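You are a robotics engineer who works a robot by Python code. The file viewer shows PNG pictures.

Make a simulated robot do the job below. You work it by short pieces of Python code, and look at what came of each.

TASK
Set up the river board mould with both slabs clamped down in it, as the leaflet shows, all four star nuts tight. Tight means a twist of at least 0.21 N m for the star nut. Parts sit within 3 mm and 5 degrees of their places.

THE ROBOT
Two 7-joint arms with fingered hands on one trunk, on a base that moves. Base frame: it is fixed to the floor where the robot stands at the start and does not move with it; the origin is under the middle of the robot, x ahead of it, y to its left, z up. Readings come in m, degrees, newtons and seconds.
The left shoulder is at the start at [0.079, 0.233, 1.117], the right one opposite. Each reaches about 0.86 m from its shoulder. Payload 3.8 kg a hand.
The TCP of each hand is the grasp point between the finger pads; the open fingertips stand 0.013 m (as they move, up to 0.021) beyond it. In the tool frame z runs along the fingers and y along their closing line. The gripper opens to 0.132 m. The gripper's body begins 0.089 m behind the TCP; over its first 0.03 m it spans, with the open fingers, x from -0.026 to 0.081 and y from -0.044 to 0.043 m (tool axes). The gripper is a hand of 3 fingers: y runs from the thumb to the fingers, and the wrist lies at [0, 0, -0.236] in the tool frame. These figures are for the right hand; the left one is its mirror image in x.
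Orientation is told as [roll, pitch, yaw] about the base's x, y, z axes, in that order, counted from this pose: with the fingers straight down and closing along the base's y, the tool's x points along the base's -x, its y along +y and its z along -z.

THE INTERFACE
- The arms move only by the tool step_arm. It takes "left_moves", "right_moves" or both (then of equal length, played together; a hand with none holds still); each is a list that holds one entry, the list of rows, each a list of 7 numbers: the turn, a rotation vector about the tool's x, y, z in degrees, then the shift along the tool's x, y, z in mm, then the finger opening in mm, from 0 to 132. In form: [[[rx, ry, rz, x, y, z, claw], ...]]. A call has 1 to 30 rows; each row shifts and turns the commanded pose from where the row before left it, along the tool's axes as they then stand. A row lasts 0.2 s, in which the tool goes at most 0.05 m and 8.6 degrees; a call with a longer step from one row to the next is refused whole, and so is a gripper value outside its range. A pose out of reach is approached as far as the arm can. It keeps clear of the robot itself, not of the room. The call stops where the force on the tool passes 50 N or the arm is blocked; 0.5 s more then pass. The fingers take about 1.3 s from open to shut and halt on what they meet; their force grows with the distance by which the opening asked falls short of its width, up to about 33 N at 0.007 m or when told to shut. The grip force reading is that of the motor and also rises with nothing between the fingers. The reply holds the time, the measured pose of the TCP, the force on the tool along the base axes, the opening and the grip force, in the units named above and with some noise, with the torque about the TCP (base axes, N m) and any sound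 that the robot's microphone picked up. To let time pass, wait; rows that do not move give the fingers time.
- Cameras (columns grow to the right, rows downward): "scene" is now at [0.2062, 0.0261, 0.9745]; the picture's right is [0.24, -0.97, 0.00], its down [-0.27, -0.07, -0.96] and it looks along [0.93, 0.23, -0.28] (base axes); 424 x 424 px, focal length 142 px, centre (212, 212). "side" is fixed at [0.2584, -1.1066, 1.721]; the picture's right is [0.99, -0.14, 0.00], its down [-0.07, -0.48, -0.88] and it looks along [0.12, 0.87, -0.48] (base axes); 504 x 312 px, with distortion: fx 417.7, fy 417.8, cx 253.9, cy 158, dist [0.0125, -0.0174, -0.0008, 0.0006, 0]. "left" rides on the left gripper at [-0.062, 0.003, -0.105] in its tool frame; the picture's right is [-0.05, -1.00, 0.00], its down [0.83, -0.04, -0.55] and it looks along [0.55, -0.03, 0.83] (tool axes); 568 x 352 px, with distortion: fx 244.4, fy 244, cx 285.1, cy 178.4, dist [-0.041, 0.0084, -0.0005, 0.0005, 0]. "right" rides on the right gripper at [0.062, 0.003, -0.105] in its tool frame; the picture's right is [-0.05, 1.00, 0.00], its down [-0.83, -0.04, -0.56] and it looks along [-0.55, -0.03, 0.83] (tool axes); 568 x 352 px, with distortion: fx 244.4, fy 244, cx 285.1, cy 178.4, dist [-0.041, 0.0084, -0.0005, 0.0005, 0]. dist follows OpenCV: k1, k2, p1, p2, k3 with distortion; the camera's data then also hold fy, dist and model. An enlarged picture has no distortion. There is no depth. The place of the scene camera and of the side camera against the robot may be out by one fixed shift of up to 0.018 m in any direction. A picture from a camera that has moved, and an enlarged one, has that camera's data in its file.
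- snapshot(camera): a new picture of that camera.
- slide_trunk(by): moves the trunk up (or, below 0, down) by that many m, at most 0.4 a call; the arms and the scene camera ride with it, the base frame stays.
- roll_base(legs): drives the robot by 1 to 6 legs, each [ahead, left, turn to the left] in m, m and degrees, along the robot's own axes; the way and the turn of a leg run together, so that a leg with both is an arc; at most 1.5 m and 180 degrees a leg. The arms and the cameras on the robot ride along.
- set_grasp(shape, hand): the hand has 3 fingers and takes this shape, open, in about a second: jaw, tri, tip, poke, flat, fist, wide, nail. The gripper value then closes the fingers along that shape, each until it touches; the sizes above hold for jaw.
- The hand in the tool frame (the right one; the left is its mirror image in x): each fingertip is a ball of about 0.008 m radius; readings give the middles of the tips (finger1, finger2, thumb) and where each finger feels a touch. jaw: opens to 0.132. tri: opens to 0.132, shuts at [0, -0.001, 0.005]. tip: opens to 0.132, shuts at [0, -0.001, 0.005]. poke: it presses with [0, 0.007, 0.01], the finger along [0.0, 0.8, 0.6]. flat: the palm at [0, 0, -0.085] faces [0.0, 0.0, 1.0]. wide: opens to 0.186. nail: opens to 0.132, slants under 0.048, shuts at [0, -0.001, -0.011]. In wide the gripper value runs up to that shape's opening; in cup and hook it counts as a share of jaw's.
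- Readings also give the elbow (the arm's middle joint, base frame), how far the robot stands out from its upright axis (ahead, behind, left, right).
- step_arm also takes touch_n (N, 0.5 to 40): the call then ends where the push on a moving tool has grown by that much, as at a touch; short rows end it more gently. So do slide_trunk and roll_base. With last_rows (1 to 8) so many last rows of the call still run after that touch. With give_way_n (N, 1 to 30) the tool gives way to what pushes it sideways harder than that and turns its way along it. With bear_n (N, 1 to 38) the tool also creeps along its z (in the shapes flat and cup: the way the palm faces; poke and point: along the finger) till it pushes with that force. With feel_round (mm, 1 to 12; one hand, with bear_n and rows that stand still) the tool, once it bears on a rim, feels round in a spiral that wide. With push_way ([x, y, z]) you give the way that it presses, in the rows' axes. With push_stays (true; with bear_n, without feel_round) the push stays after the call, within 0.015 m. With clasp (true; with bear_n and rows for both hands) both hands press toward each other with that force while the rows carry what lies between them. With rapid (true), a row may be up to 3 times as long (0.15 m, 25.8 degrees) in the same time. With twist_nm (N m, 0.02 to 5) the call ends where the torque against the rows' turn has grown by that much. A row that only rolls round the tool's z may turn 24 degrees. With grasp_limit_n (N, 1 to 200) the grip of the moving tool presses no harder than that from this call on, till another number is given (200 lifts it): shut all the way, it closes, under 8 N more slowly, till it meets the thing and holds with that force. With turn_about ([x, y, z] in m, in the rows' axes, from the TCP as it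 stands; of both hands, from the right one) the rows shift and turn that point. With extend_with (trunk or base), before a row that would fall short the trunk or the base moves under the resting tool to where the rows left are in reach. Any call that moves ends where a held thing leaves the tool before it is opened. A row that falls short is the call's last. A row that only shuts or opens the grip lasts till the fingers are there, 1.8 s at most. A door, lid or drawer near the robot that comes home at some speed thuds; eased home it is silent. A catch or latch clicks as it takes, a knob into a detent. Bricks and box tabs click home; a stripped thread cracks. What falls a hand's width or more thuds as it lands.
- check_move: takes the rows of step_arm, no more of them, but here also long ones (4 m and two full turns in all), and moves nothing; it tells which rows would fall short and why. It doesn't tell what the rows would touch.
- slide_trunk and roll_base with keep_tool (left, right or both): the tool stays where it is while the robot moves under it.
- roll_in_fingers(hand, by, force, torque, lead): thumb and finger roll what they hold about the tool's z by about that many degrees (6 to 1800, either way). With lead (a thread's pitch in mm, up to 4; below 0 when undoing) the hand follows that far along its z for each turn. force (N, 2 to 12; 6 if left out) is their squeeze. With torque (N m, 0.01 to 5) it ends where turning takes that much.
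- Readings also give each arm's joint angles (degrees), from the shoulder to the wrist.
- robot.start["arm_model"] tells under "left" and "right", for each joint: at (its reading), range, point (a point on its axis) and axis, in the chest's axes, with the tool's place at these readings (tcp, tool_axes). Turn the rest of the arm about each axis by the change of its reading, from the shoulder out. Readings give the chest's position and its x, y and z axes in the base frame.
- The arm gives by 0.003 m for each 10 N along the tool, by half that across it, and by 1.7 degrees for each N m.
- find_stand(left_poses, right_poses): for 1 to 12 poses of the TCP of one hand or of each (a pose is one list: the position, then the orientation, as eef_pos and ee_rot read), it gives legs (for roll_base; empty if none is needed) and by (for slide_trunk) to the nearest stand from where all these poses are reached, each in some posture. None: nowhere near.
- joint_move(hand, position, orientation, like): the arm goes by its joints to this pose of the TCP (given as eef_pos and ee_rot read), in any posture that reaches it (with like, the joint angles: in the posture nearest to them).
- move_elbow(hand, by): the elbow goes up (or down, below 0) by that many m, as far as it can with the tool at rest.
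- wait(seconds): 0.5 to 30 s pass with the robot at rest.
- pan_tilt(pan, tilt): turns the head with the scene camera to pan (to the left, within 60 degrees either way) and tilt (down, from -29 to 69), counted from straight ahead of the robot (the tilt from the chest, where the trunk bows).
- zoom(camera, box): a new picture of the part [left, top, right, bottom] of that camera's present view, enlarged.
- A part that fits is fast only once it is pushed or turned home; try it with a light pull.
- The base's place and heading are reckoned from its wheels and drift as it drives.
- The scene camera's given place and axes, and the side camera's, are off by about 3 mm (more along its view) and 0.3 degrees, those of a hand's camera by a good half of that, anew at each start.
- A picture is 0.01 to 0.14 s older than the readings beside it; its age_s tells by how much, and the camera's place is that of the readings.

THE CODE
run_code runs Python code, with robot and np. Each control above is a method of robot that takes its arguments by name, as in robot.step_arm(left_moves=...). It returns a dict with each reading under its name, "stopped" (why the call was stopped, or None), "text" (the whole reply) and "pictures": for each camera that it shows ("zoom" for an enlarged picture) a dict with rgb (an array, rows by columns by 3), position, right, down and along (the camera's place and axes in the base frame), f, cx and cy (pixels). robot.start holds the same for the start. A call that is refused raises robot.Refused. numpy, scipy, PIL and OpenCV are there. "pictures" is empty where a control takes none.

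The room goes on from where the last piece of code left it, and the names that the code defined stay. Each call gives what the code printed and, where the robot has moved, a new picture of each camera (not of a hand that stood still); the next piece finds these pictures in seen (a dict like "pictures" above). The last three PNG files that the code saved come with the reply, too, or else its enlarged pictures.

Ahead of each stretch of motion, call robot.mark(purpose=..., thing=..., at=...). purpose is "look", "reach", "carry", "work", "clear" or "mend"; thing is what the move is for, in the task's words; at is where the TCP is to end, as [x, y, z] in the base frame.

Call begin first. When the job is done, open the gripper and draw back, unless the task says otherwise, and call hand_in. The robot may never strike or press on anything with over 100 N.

Request:
begin()

```text
The code runs in /workdir/runs/start0.
clock: 0.0
left_eef_pos: [0.4696, 0.3371, 1.1452]
left_ee_rot: [0.1, 0.0, 0.1]
left_force: [1.0, 0.2, 0.4]
left_moment: [0.0, -0.01, 0.04]
left_grip_width: 0.132
left_finger_force: 0.1
left_shape: jaw
left_fingertips: [[-0.0113, 0.0738, 0.0053], [0.0123, 0.0745, 0.0052], [0.0003, -0.0751, 0.0042]]
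left_joint angles: [133.1, 85.7, -74.6, 88.8, -67.0, 115.2, -51.8]
left_elbow: [0.2442, 0.4776, 1.2445]
right_eef_pos: [0.2986, -0.0591, 1.1749]
right_ee_rot: [0.1, 0.0, -0.1]
right_force: [-0.3, 0.3, 0.6]
right_moment: [-0.03, -0.01, 0.01]
right_grip_width: 0.132
right_finger_force: 0.0
right_shape: jaw
right_fingertips: [[0.0121, 0.0741, 0.0047], [-0.0114, 0.0737, 0.0051], [-0.0005, -0.0751, 0.0039]]
right_joint angles: [137.3, 52.0, -49.9, 109.7, 132.0, -112.0, 13.9]
right_elbow: [0.3415, -0.3262, 1.2802]
trunk travel left (down, up): [-0.4, 0.082]
robot x, y, heading: [0.0009, 0.0017, 0.2]
stands out: [0.557, 0.28, 0.547, 0.395]
chest position: [0.0348, -0.0011, 1.1009]
chest axes: [[0.9148, 0.0, -0.4039], [0.0, 1.0, 0.0], [0.4039, 0.0, 0.9148]]
head pan, tilt: [13.6, 16.3]
at 0 s; pictures: scene, right, left, side
```

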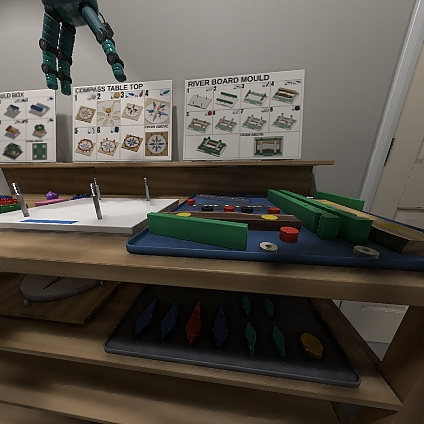

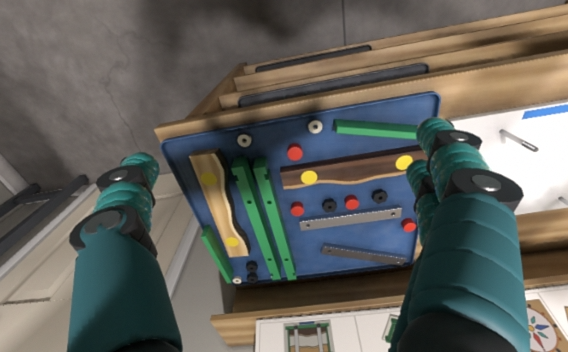

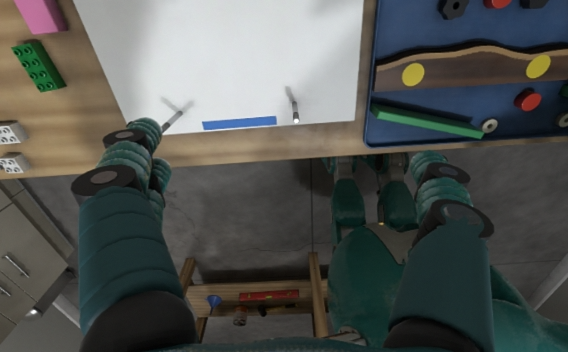

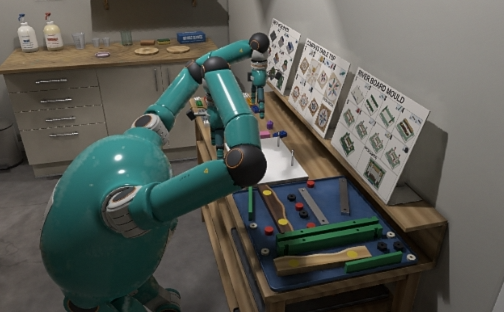

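```python
from PIL import Image
import json
r=robot.zoom(camera="scene", box=[180,62,312,168])
p=r['pictures']['zoom']; print(p['rgb'].shape,{k:v for k,v in p.items() if k!='rgb'})
Image.fromarray(p['rgb']).save('leaf.png')
print({k:v for k,v in robot.start.items() if k not in('pictures',)})
```

```text
(424, 424, 3) {'position': array([0.2062, 0.0261, 0.9745]), 'right': array([ 0.2354, -0.9719,  0.    ]), 'down': array([-0.2722, -0.0659, -0.96  ]), 'along': array([ 0.933 ,  0.226 , -0.2801]), 'f': 456.4, 'cx': 102.8, 'cy': 523.6, 'age_s': 0.075}
{'stopped': None, 'text': 'clock: 0.0\nleft_eef_pos: [0.4696, 0.3371, 1.1452]\nleft_ee_rot: [0.1, 0.0, 0.1]\nleft_force: [1.0, 0.2, 0.4]\nleft_moment: [0.0, -0.01, 0.04]\nleft_grip_width: 0.132\nleft_finger_force: 0.1\nleft_shape: jaw\nleft_fingertips: [[-0.0113, 0.0738, 0.0053], [0.0123, 0.0745, 0.0052], [0.0003, -0.0751, 0.0042]]\nleft_joint angles: [133.1, 85.7, -74.6, 88.8, -67.0, 115.2, -51.8]\nleft_elbow: [0.2442, 0.4776, 1.2445]\nright_eef_pos: [0.2986, -0.0591, 1.1749]\nright_ee_rot: [0.1, 0.0, -0.1]\nright_force: [-0.3, 0.3, 0.6]\nright_moment: [-0.03, -0.01, 0.01]\nright_grip_width: 0.132\nright_finger_force: 0.0\nright_shape: jaw\nright_fingertips: [[0.0121, 0.0741, 0.0047], [-0.0114, 0.0737, 0.0051], [-0.0005, -0.0751, 0.0039]]\nright_joint angles: [137.3, 52.0, -49.9, 109.7, 132.0, -112.0, 13.9]\nright_elbow: [0.3415, -0.3262, 1.2802]\ntrunk travel left (down, up): [-0.4, 0.082]\nrobot x, y, heading: [0.0009, 0.0017, 0.2]\nstands out: [0.557, 0.28, 0.547, 0.395]\nchest position: [0.0348, -0.0011, 1.1009]\nchest axes: [[0.9148, 0.0, -0.4039], [0.0, 1.0, 0.0], [0.4039, 0.0, 0.9148]]\nhead pan, tilt: [13.6, 16.3]', 'clock': 0.0, 'left_eef_pos': [0.4696, 0.3371, 1.1452], 'left_ee_rot': [0.1, 0.0, 0.1], 'left_force': [1.0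, 0.2, 0.4], 'left_moment': [0.0, -0.01, 0.04], 'left_grip_width': 0.132, 'left_finger_force': 0.1, 'left_shape': 'jaw', 'left_fingertips': [[-0.0113, 0.0738, 0.0053], [0.0123, 0.0745, 0.0052], [0.0003, -0.0751, 0.0042]], 'left_joint angles': [133.1, 85.7, -74.6, 88.8, -67.0, 115.2, -51.8], 'left_elbow': [0.2442, 0.4776, 1.2445], 'right_eef_pos': [0.2986, -0.0591, 1.1749], 'right_ee_rot': [0.1, 0.0, -0.1], 'right_force': [-0.3, 0.3, 0.6], 'right_moment': [-0.03, -0.01, 0.01], 'right_grip_width': 0.132, 'right_finger_force': 0.0, 'right_shape': 'jaw', 'right_fingertips': [[0.0121, 0.0741, 0.0047], [-0.0114, 0.0737, 0.0051], [-0.0005, -0.0751, 0.0039]], 'right_joint angles': [137.3, 52.0, -49.9, 109.7, 132.0, -112.0, 13.9], 'right_elbow': [0.3415, -0.3262, 1.2802], 'trunk travel left (down, up)': [-0.4, 0.082], 'robot x, y, heading': [0.0009, 0.0017, 0.2], 'stands out': [0.557, 0.28, 0.547, 0.395], 'chest position': [0.0348, -0.0011, 1.1009], 'chest axes': [[0.9148, 0.0, -0.4039], [0.0, 1.0, 0.0], [0.4039, 0.0, 0.9148]], 'head pan, tilt': [13.6, 16.3], 'arm_model': {'left': {'at': [133.11, 85.73, -74.63, 88.82, -66.99, 115.16, -51.81], 'range': [[-66.0, 170.0], [-23.0, 147.0], [-147.0, 147.0], [2.0, 144.0], [-164.0, 164.0], [-115.0, 115.0], [-172.0, 172.0]], 'point': [[0.02, 0.1739, 0.0], [0.0349, 0.2328, 0.0328], [0.0607, 0.3116, 0.0825], [0.135, 0.4786, 0.2182], [0.1883, 0.4499, 0.2975], [0.2853, 0.3369, 0.4345], [0.3075, 0.3368, 0.3842]], 'axis': [[0.0, -0.9553, -0.2955], [-0.6834, -0.2157, 0.6974], [-0.267, -0.8153, -0.5139], [0.8391, 0.0656, -0.5401], [-0.4794, 0.5584, -0.677], [0.5647, 0.7868, 0.2491], [-0.4043, 0.0005, 0.9146]], 'slides': [False, False, False, False, False, False, False], 'tcp': [0.3808, 0.3367, 0.2183], 'tool_axes': [[-0.9146, -0.0013, -0.4043], [-0.001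, 1.0, -0.001], [0.4043, -0.0005, -0.9146]]}, 'right': {'at': [137.29, 52.0, -49.95, 109.73, 131.96, -112.01, 13.87], 'range': [[-66.0, 170.0], [-23.0, 147.0], [-147.0, 147.0], [2.0, 144.0], [-164.0, 164.0], [-115.0, 115.0], [-172.0, 172.0]], 'point': [[0.02, -0.1739, 0.0], [0.0338, -0.2325, 0.0338], [0.0877, -0.268, 0.1059], [0.2082, -0.3264, 0.2899], [0.1882, -0.2427, 0.3403], [0.1165, -0.0606, 0.3919], [0.1388, -0.0605, 0.3416]], 'axis': [[0.0, -0.9553, 0.2955], [0.7348, -0.2004, -0.648], [0.5569, -0.3671, 0.7451], [-0.8116, -0.4311, 0.3942], [-0.3541, 0.8998, 0.2549], [0.8882, 0.2382, 0.393], [0.4043, 0.0017, -0.9146]], 'slides': [False, False, False, False, False, False, False], 'tcp': [0.2121, -0.0602, 0.1757], 'tool_axes': [[-0.9146, 0.0016, -0.4043], [0.0008, 1.0, 0.0022], [0.4043, 0.0017, -0.9146]]}}}
at 0 s; pictures: leaf.png
```

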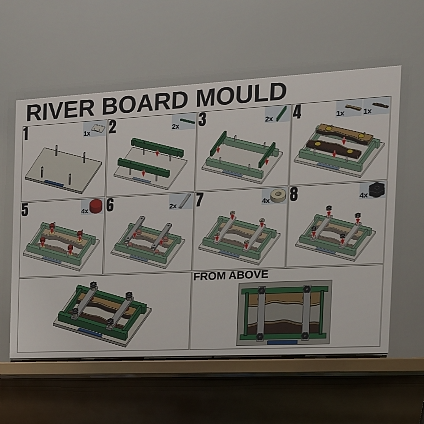

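```python
def zs(cam, box, name=None, up=2):
    r=robot.zoom(camera=cam, box=list(box)); p=r['pictures']['zoom']
    if name:
        im=Image.fromarray(p['rgb']); im=im.resize((int(im.width*up),int(im.height*up)),Image.LANCZOS); im.save(name)
    return p
def Z2S(x,y): # zoom px to scene px
    return 180+x*132/424, 49+y*132/424
zs('scene',[184,80,216,112],'a.png')
zs('scene',[208,79,240,111],'b.png')
zs('scene',[239,77,271,109],'c.png')
```

```text
at 0 s; pictures: a.png, b.png, c.png
```

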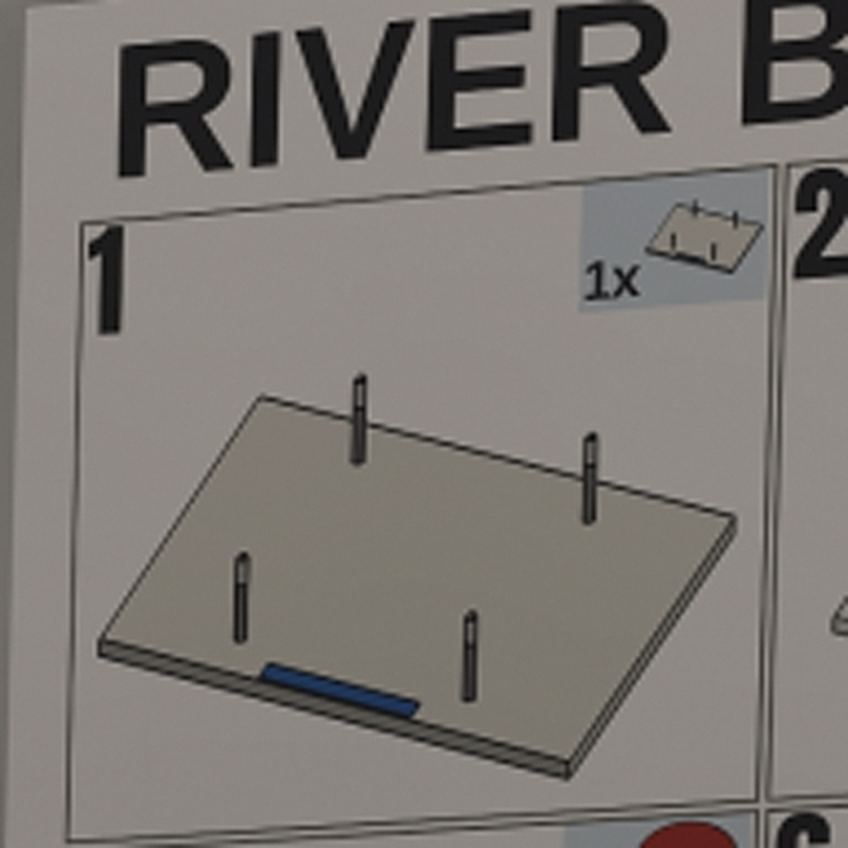

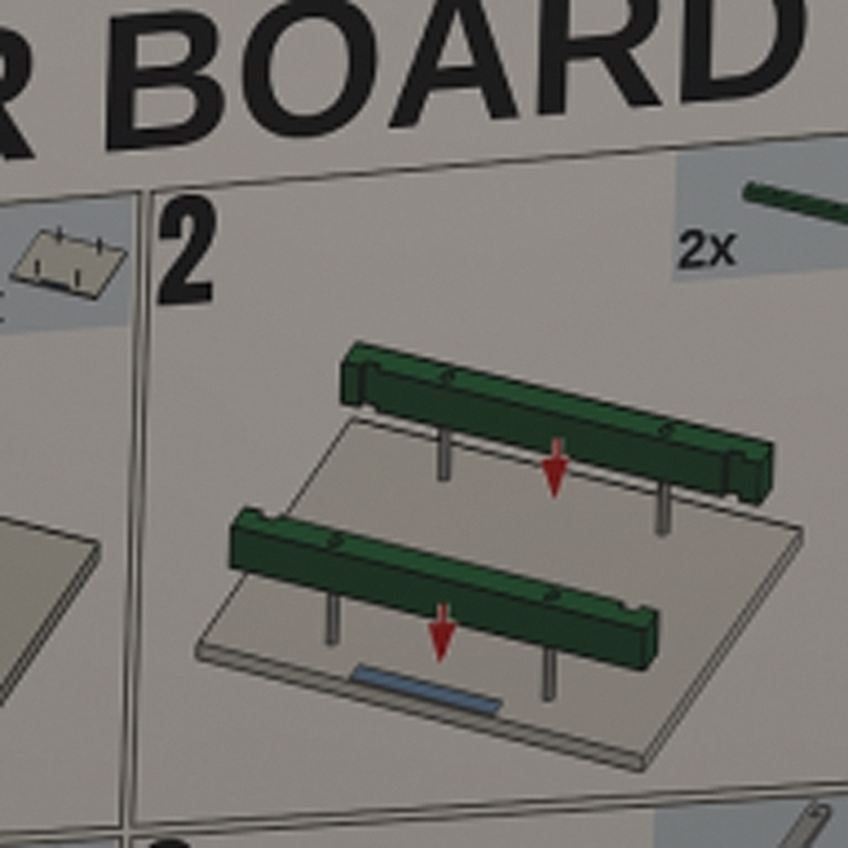

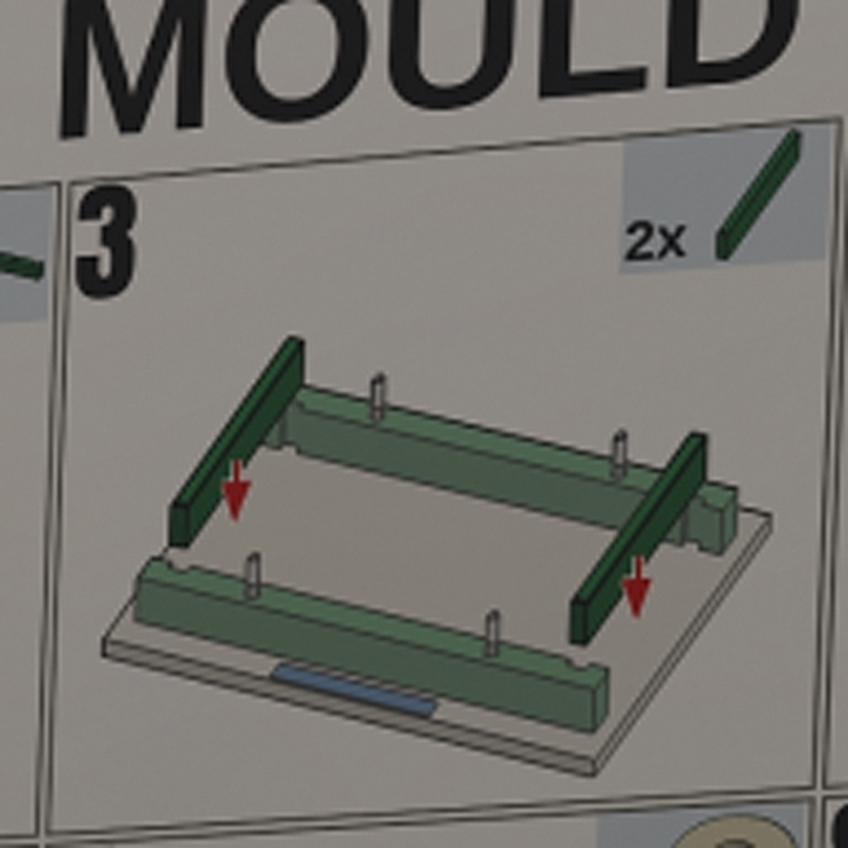

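```python
zs('scene',[270,78,305,113],'a.png')
zs('scene',[184,107,216,139],'b.png')
zs('scene',[210,105,242,137],'c.png')
```

```text
at 0 s; pictures: a.png, b.png, c.png
```

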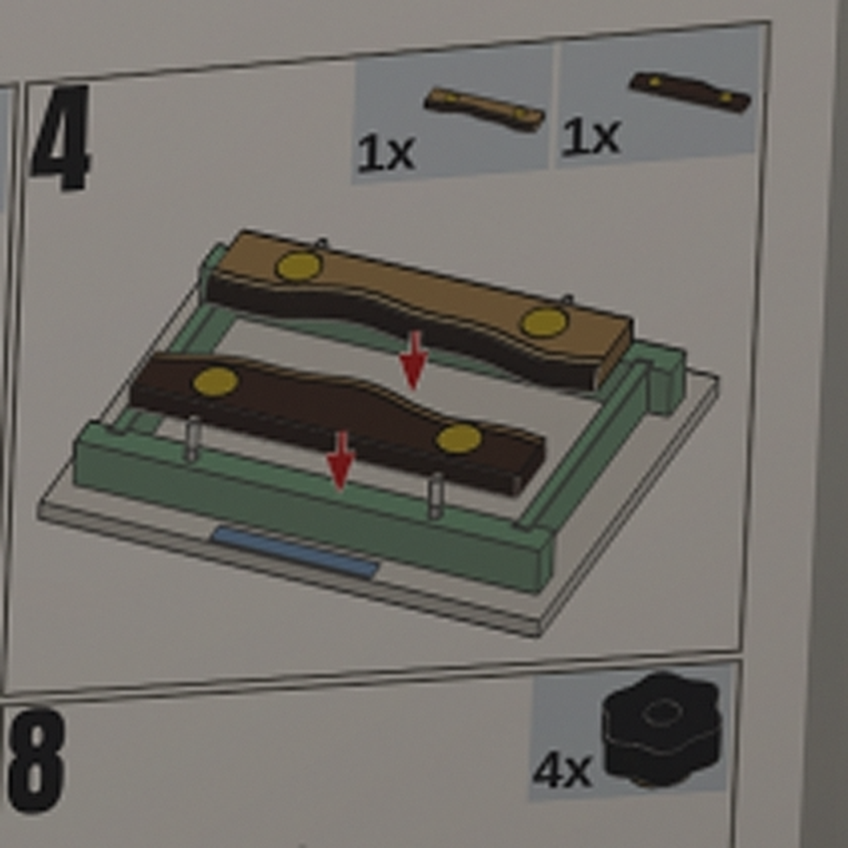

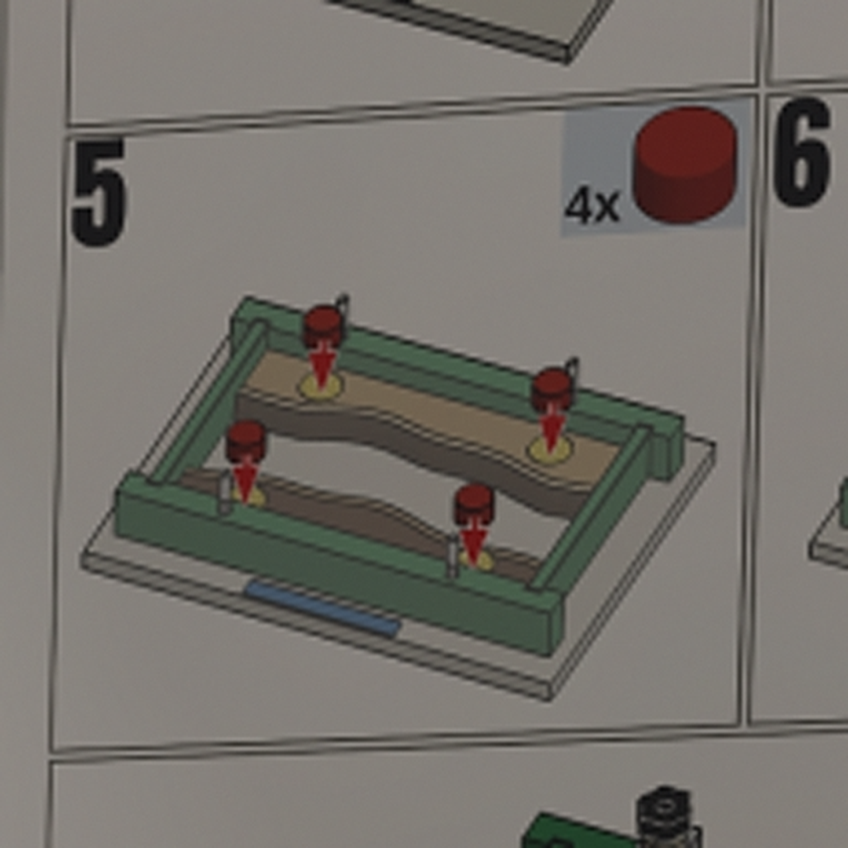

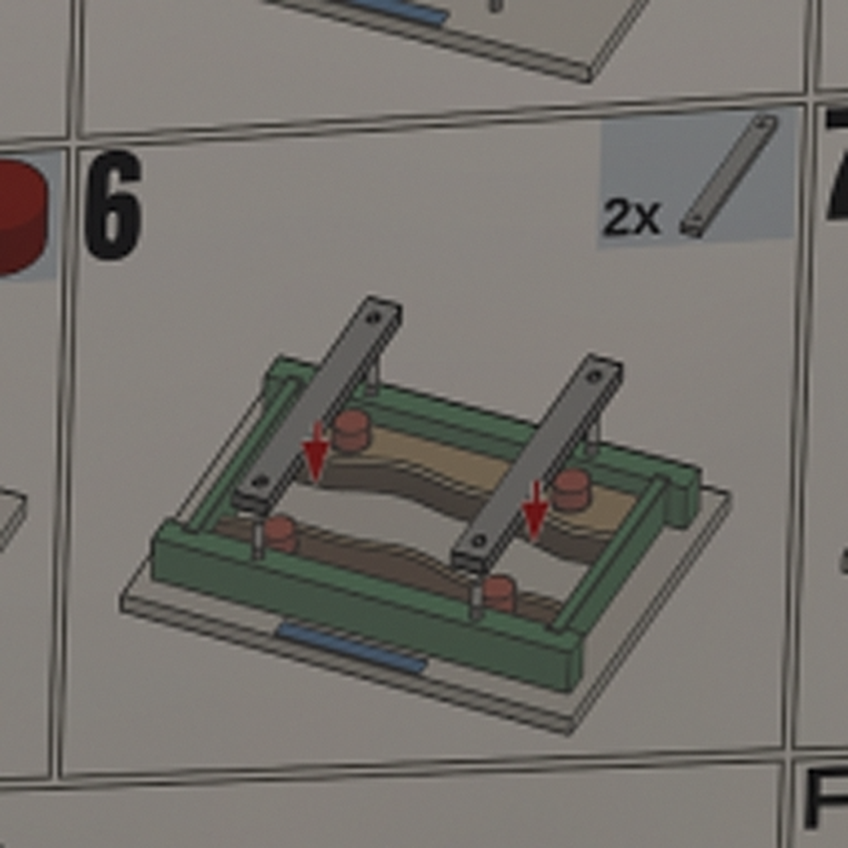

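```python
zs('scene',[239,105,271,137],'a.png')
zs('scene',[269,103,303,137],'b.png')
zs('scene',[250,130,286,166],'c.png')
```

```text
at 0 s; pictures: a.png, b.png, c.png
```

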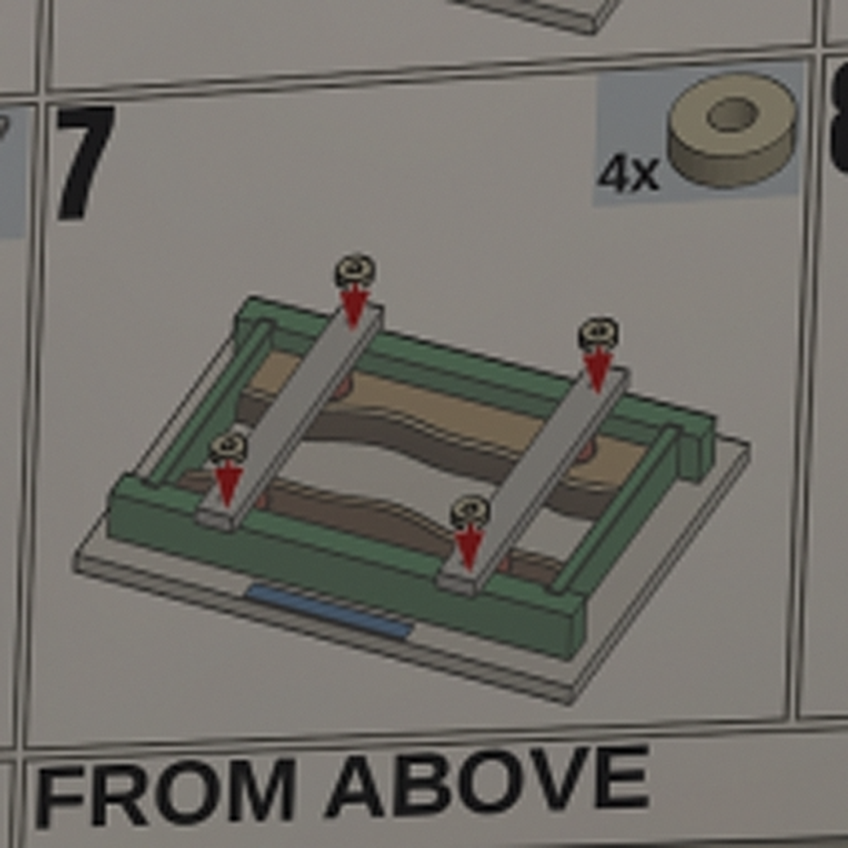

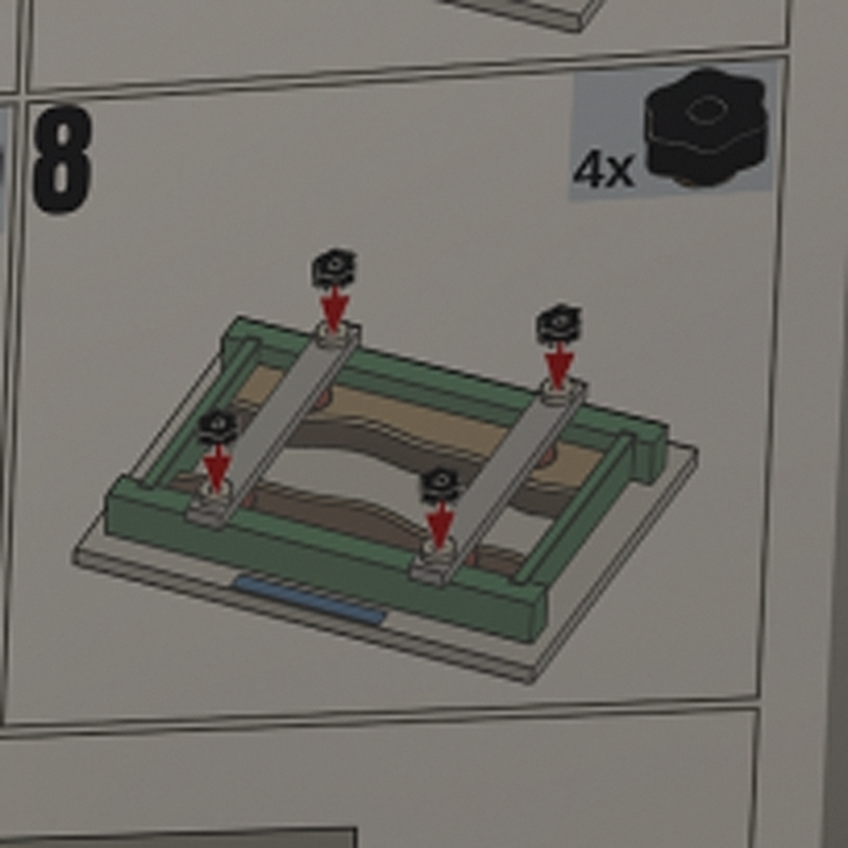

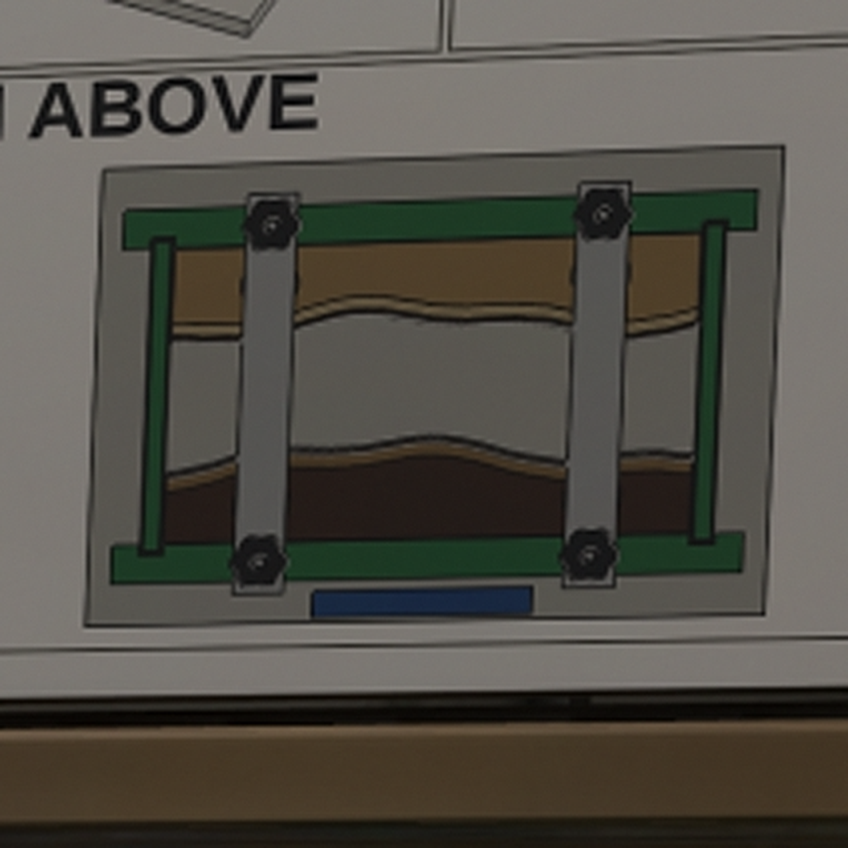

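```python
zs('scene',[193,129,231,167],'a.png')
zs('right',[150,80,450,300],'b.png')
zs('side',[215,125,445,312],'c.png')
for k,p in robot.start['pictures'].items(): print(k,{a:b for a,b in p.items() if a!='rgb'})
```

```text
scene {'position': array([0.2062, 0.0261, 0.9745]), 'right': array([ 0.2354, -0.9719,  0.    ]), 'down': array([-0.2722, -0.0659, -0.96  ]), 'along': array([ 0.933 ,  0.226 , -0.2801]), 'f': 142.1, 'cx': 212.0, 'cy': 212.0, 'age_s': 0.075}
right {'position': array([ 0.2388, -0.0558,  1.281 ]), 'right': array([0.0531, 0.9986, 0.002 ]), 'down': array([ 0.8309, -0.0452,  0.5545]), 'along': array([ 0.5538, -0.0277, -0.8322]), 'f': 244.4, 'cx': 285.1, 'cy': 178.4, 'fy': 244.0, 'dist': array([-0.041 ,  0.0084, -0.0005,  0.0005,  0.    ]), 'model': 'radial', 'age_s': 0.087}
left {'position': array([0.5309, 0.3408, 1.25  ]), 'right': array([ 0.0539, -0.9986,  0.0018]), 'down': array([-0.832 , -0.0438,  0.5531]), 'along': array([-0.5523, -0.0313, -0.8331]), 'f': 244.4, 'cx': 285.1, 'cy': 178.4, 'fy': 244.0, 'dist': array([-0.041 ,  0.0084, -0.0005,  0.0005,  0.    ]), 'model': 'radial', 'age_s': 0.075}
side {'position': array([ 0.2584, -1.1066,  1.721 ]), 'right': array([ 0.9905, -0.1378,  0.    ]), 'down': array([-0.0662, -0.4757, -0.8771]), 'along': array([ 0.1208,  0.8687, -0.4803]), 'f': 417.7, 'cx': 253.9, 'cy': 158.0, 'fy': 417.8, 'dist': array([ 0.0125, -0.0174, -0.0008,  0.0006,  0.    ]), 'model': 'radial', 'age_s': 0.072}
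at 0 s; pictures: a.png, b.png, c.png
```

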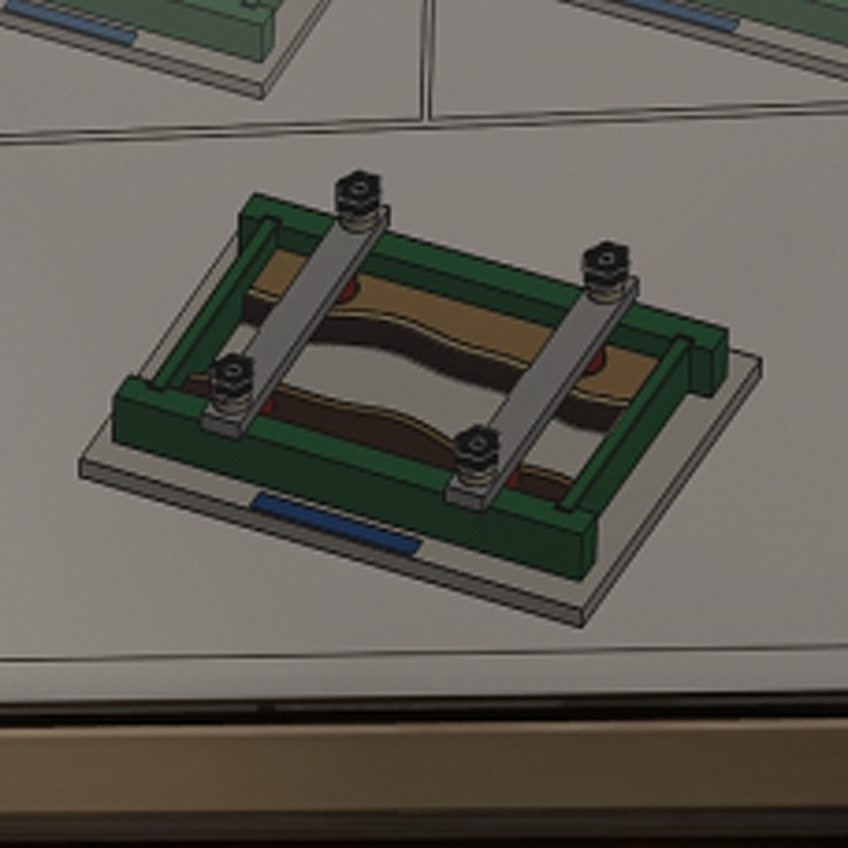

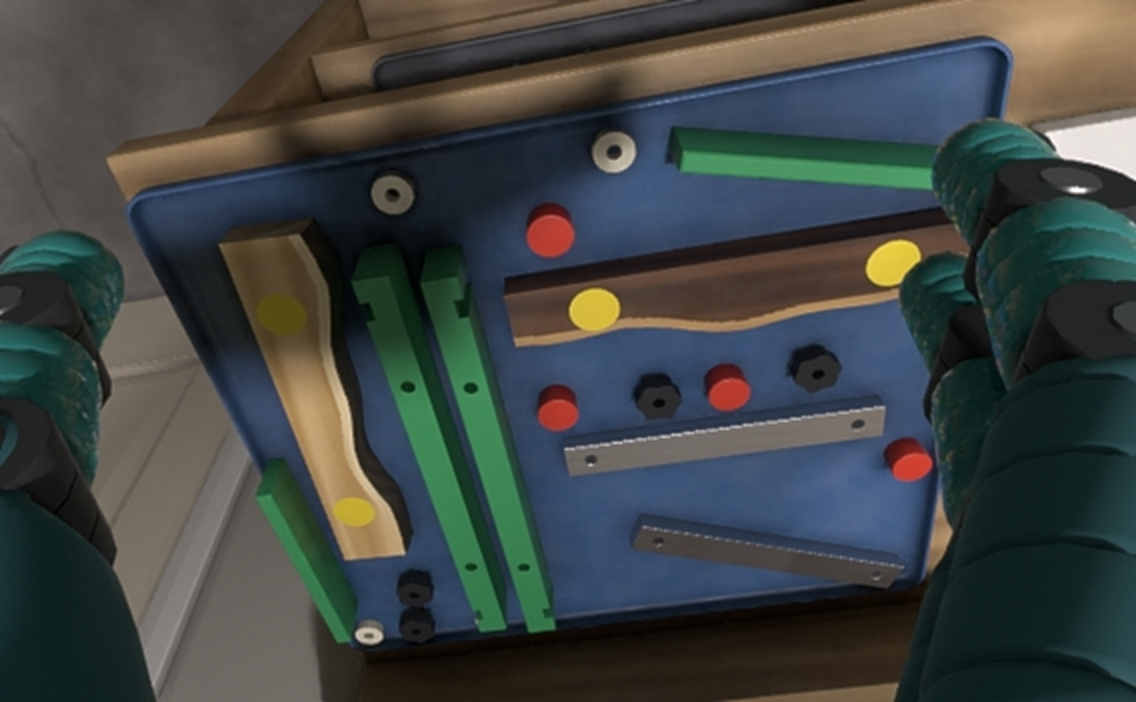

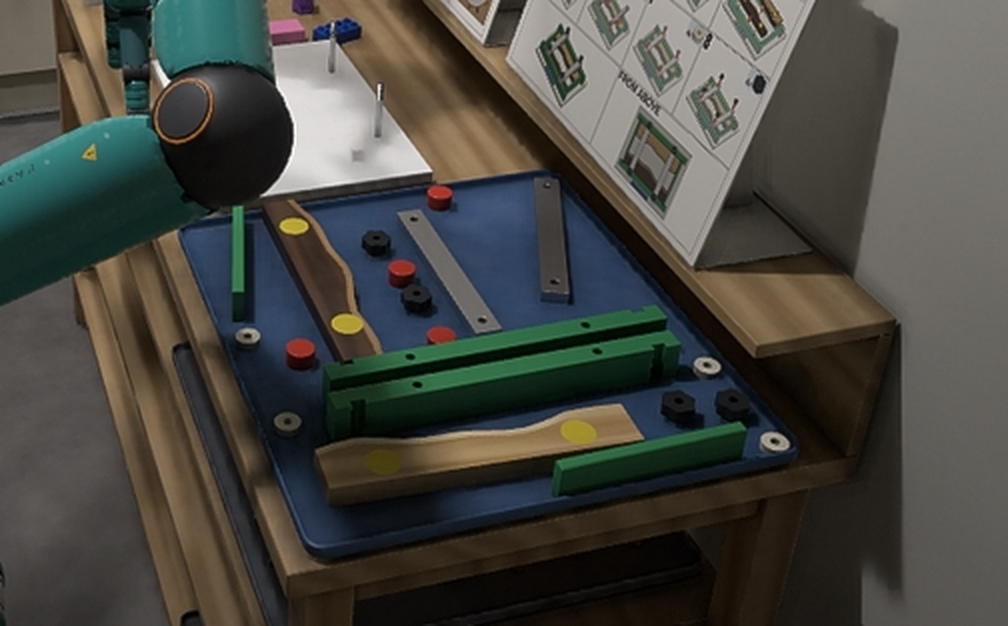

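```python
import cv2
from PIL import ImageDraw
from scipy.spatial.transform import Rotation as Rot
from scipy.optimize import least_squares
np.set_printoptions(precision=4,suppress=True,linewidth=160)
def camR(p):
    M=np.array([p['right'],p['down'],p['along']],float)
    U,S,Vt=np.linalg.svd(M); return U@Vt
def ray(p,u,v):
    fy=p.get('fy',p['f'])
    if 'dist' in p:
        K=np.array([[p['f'],0,p['cx']],[0,fy,p['cy']],[0,0,1]])
        x,y=cv2.undistortPoints(np.array([[[u,v]]],float),K,np.array(p['dist'],float))[0,0]
    else: x,y=(u-p['cx'])/p['f'],(v-p['cy'])/fy
    d=camR(p).T@np.array([x,y,1.]); return np.array(p['position'],float),d/np.linalg.norm(d)
def onz(p,u,v,z):
    o,d=ray(p,u,v); return o+d*(z-o[2])/d[2]
def proj(p,P):
    P=np.atleast_2d(np.array(P,float)); c=(P-np.array(p['position']))@camR(p).T
    x=c[:,0]/c[:,2]; y=c[:,1]/c[:,2]
    if 'dist' in p:
        k1,k2,p1,p2,k3=p['dist']; r2=x*x+y*y; s=1+k1*r2+k2*r2**2+k3*r2**3
        x,y=x*s+2*p1*x*y+p2*(r2+2*x*x), y*s+p1*(r2+2*y*y)+2*p2*x*y
    return np.stack([p['f']*x+p['cx'],p.get('fy',p['f'])*y+p['cy']],1)
def tri(obs):
    A=np.zeros((3,3)); b=np.zeros(3); rs=[ray(*o) for o in obs]
    for o,d in rs:
        M=np.eye(3)-np.outer(d,d); A+=M; b+=M@o
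    P=np.linalg.solve(A,b)
    return P,[round(1000*np.linalg.norm(np.cross(P-o,d)),1) for o,d in rs]
def show(p,name,up=2,grid=50,pts=None,lines=None):
    im=Image.fromarray(p['rgb']); im=im.resize((int(im.width*up),int(im.height*up)),Image.LANCZOS); d=ImageDraw.Draw(im)
    if grid:
        for x in range(0,p['rgb'].shape[1],grid): d.line([(x*up,0),(x*up,6)],fill=(255,255,0)); d.text((x*up+2,6),str(x),fill=(255,255,0))
        for y in range(0,p['rgb'].shape[0],grid): d.line([(0,y*up),(6,y*up)],fill=(255,255,0)); d.text((8,y*up),str(y),fill=(255,255,0))
    if pts is not None:
        for u,v in proj(p,pts)*up: d.line([(u-5,v),(u+5,v)],fill=(255,0,255)); d.line([(u,v-5),(u,v+5)],fill=(255,0,255))
    if lines is not None:
        for L in lines: d.line([tuple(q) for q in proj(p,L)*up],fill=(255,0,255))
    im.save(name)
Z={}
Z['sc1']=zs('scene',[0,150,170,260]); show(Z['sc1'],'a.png',2.5)
Z['l1']=zs('left',[60,0,380,170]); show(Z['l1'],'b.png')
Z['r1']=zs('right',[420,90,568,230]); show(Z['r1'],'c.png')
```

```text
at 0 s; pictures: a.png, b.png, c.png
```

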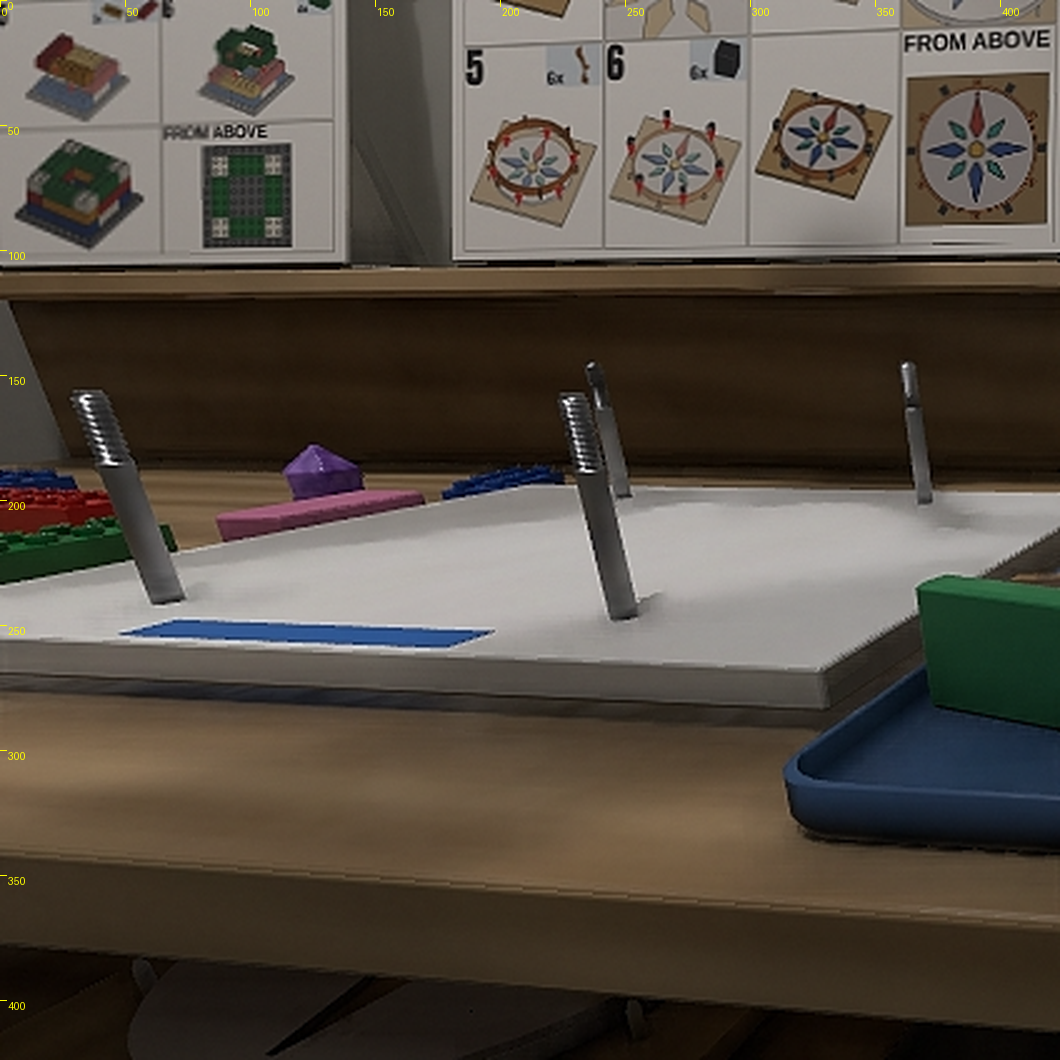

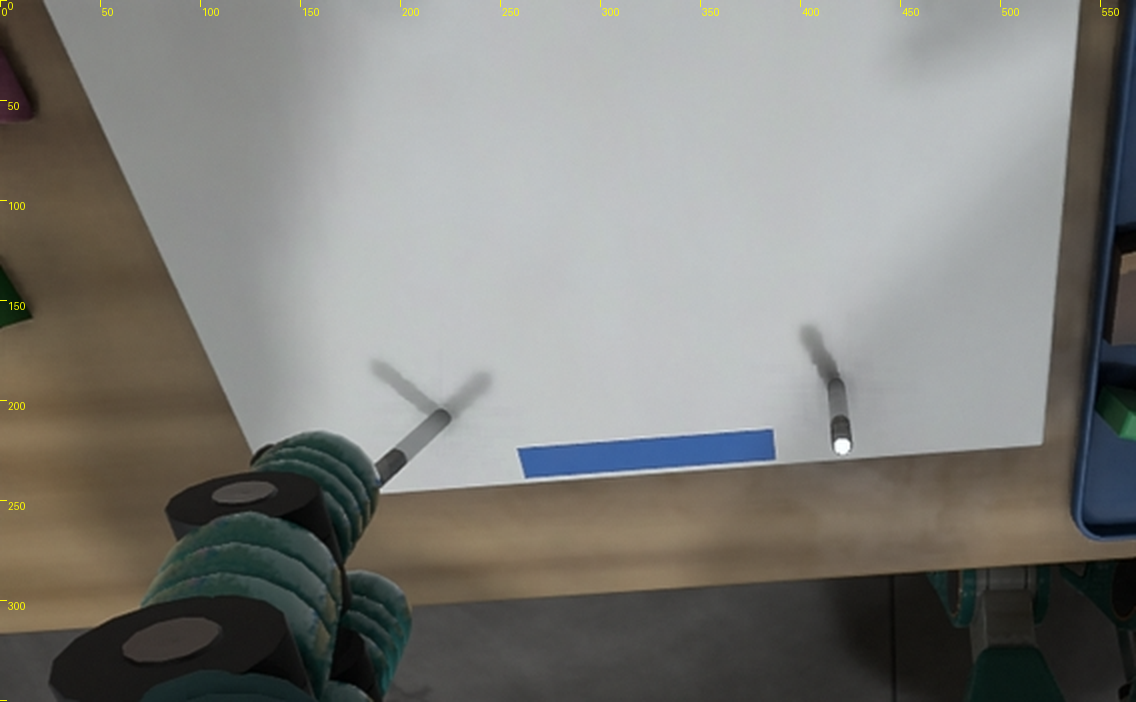

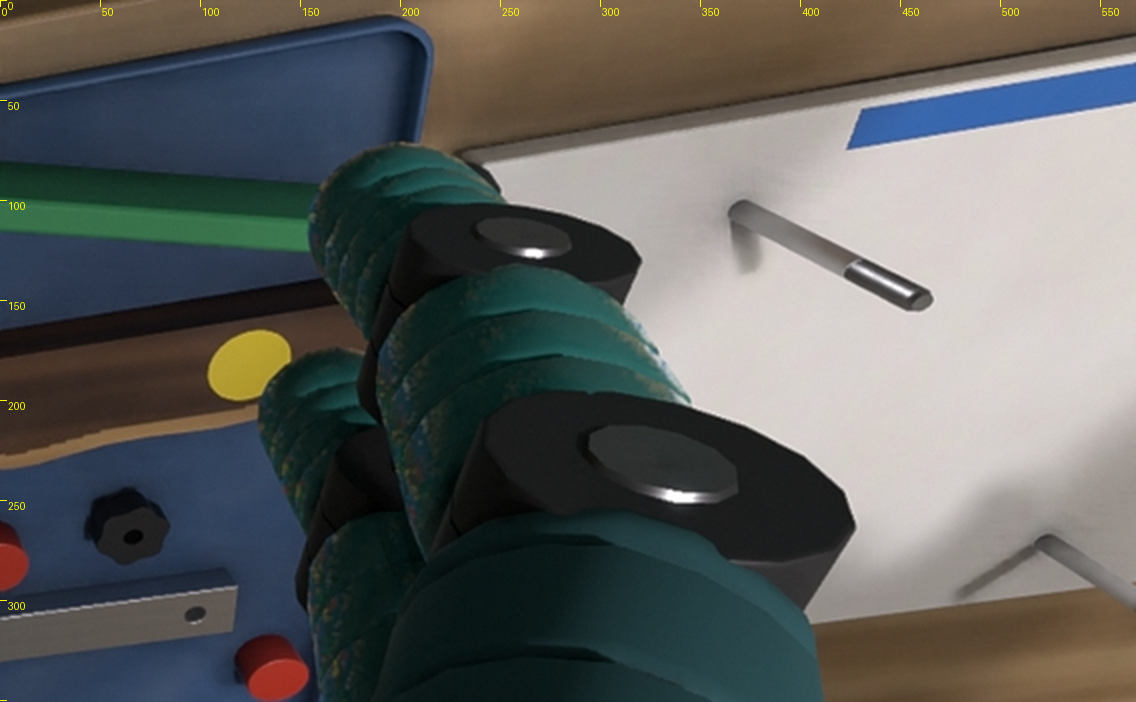

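```python
S=Z['sc1'];L=Z['l1'];R=Z['r1']
def o(p,u,v,up): return (p,u/up,v/up)
print('FR foot',tri([o(L,836,384,2),o(R,741,210,2)]), tri([o(S,623,616,2.5),o(L,836,384,2),o(R,741,210,2)]))
print('FR tip',tri([o(L,842,446,2),o(R,921,300,2)]), tri([o(S,572,395,2.5),o(L,842,446,2),o(R,921,300,2)]))
print('FL foot',tri([o(S,168,600,2.5),o(L,443,415,2)]))
print('blue r front',tri([o(L,775,458,2),o(R,862,110,2)]),tri([o(S,452,647,2.5),o(L,775,458,2),o(R,862,110,2)]))
print('blue r back',tri([o(L,773,429,2),o(R,847,149,2)]),tri([o(S,494,631,2.5),o(L,773,429,2),o(R,847,149,2)]))
print('corner',tri([o(S,822,670,2.5),o(L,1043,444,2)]))
print('BR foot',tri([o(S,925,502,2.5),o(R,1045,541,2)]))
Z['l2']=zs('left',[360,0,568,150]); show(Z['l2'],'a.png')
Z['r2']=zs('right',[270,90,440,200]); show(Z['r2'],'b.png')
Z['s2']=zs('scene',[120,170,280,270]); show(Z['s2'],'c.png',2.5)
```

```text
FR foot (array([0.4242, 0.3207, 0.8833]), [np.float64(0.5), np.float64(0.5)]) (array([0.4242, 0.321 , 0.8797]), [np.float64(2.2), np.float64(1.1), np.float64(2.5)])
FR tip (array([0.4232, 0.3207, 0.9563]), [np.float64(0.2), np.float64(0.2)]) (array([0.4236, 0.321 , 0.953 ]), [np.float64(2.7), np.float64(1.5), np.float64(2.4)])
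FL foot (array([0.4004, 0.4961, 0.8777]), [np.float64(0.9), np.float64(0.9)])
blue r front (array([0.389 , 0.346 , 0.8831]), [np.float64(0.3), np.float64(0.3)]) (array([0.3893, 0.3463, 0.8794]), [np.float64(3.1), np.float64(1.5), np.float64(2.7)])
blue r back (array([0.4027, 0.3474, 0.8835]), [np.float64(0.3), np.float64(0.3)]) (array([0.4029, 0.3479, 0.8797]), [np.float64(2.6), np.float64(1.3), np.float64(2.6)])
corner (array([0.401 , 0.2215, 0.877 ]), [np.float64(1.0), np.float64(1.0)])
BR foot (array([0.5301, 0.3432, 0.9338]), [np.float64(65.5), np.float64(65.5)])
at 0 s; pictures: a.png, b.png, c.png
```

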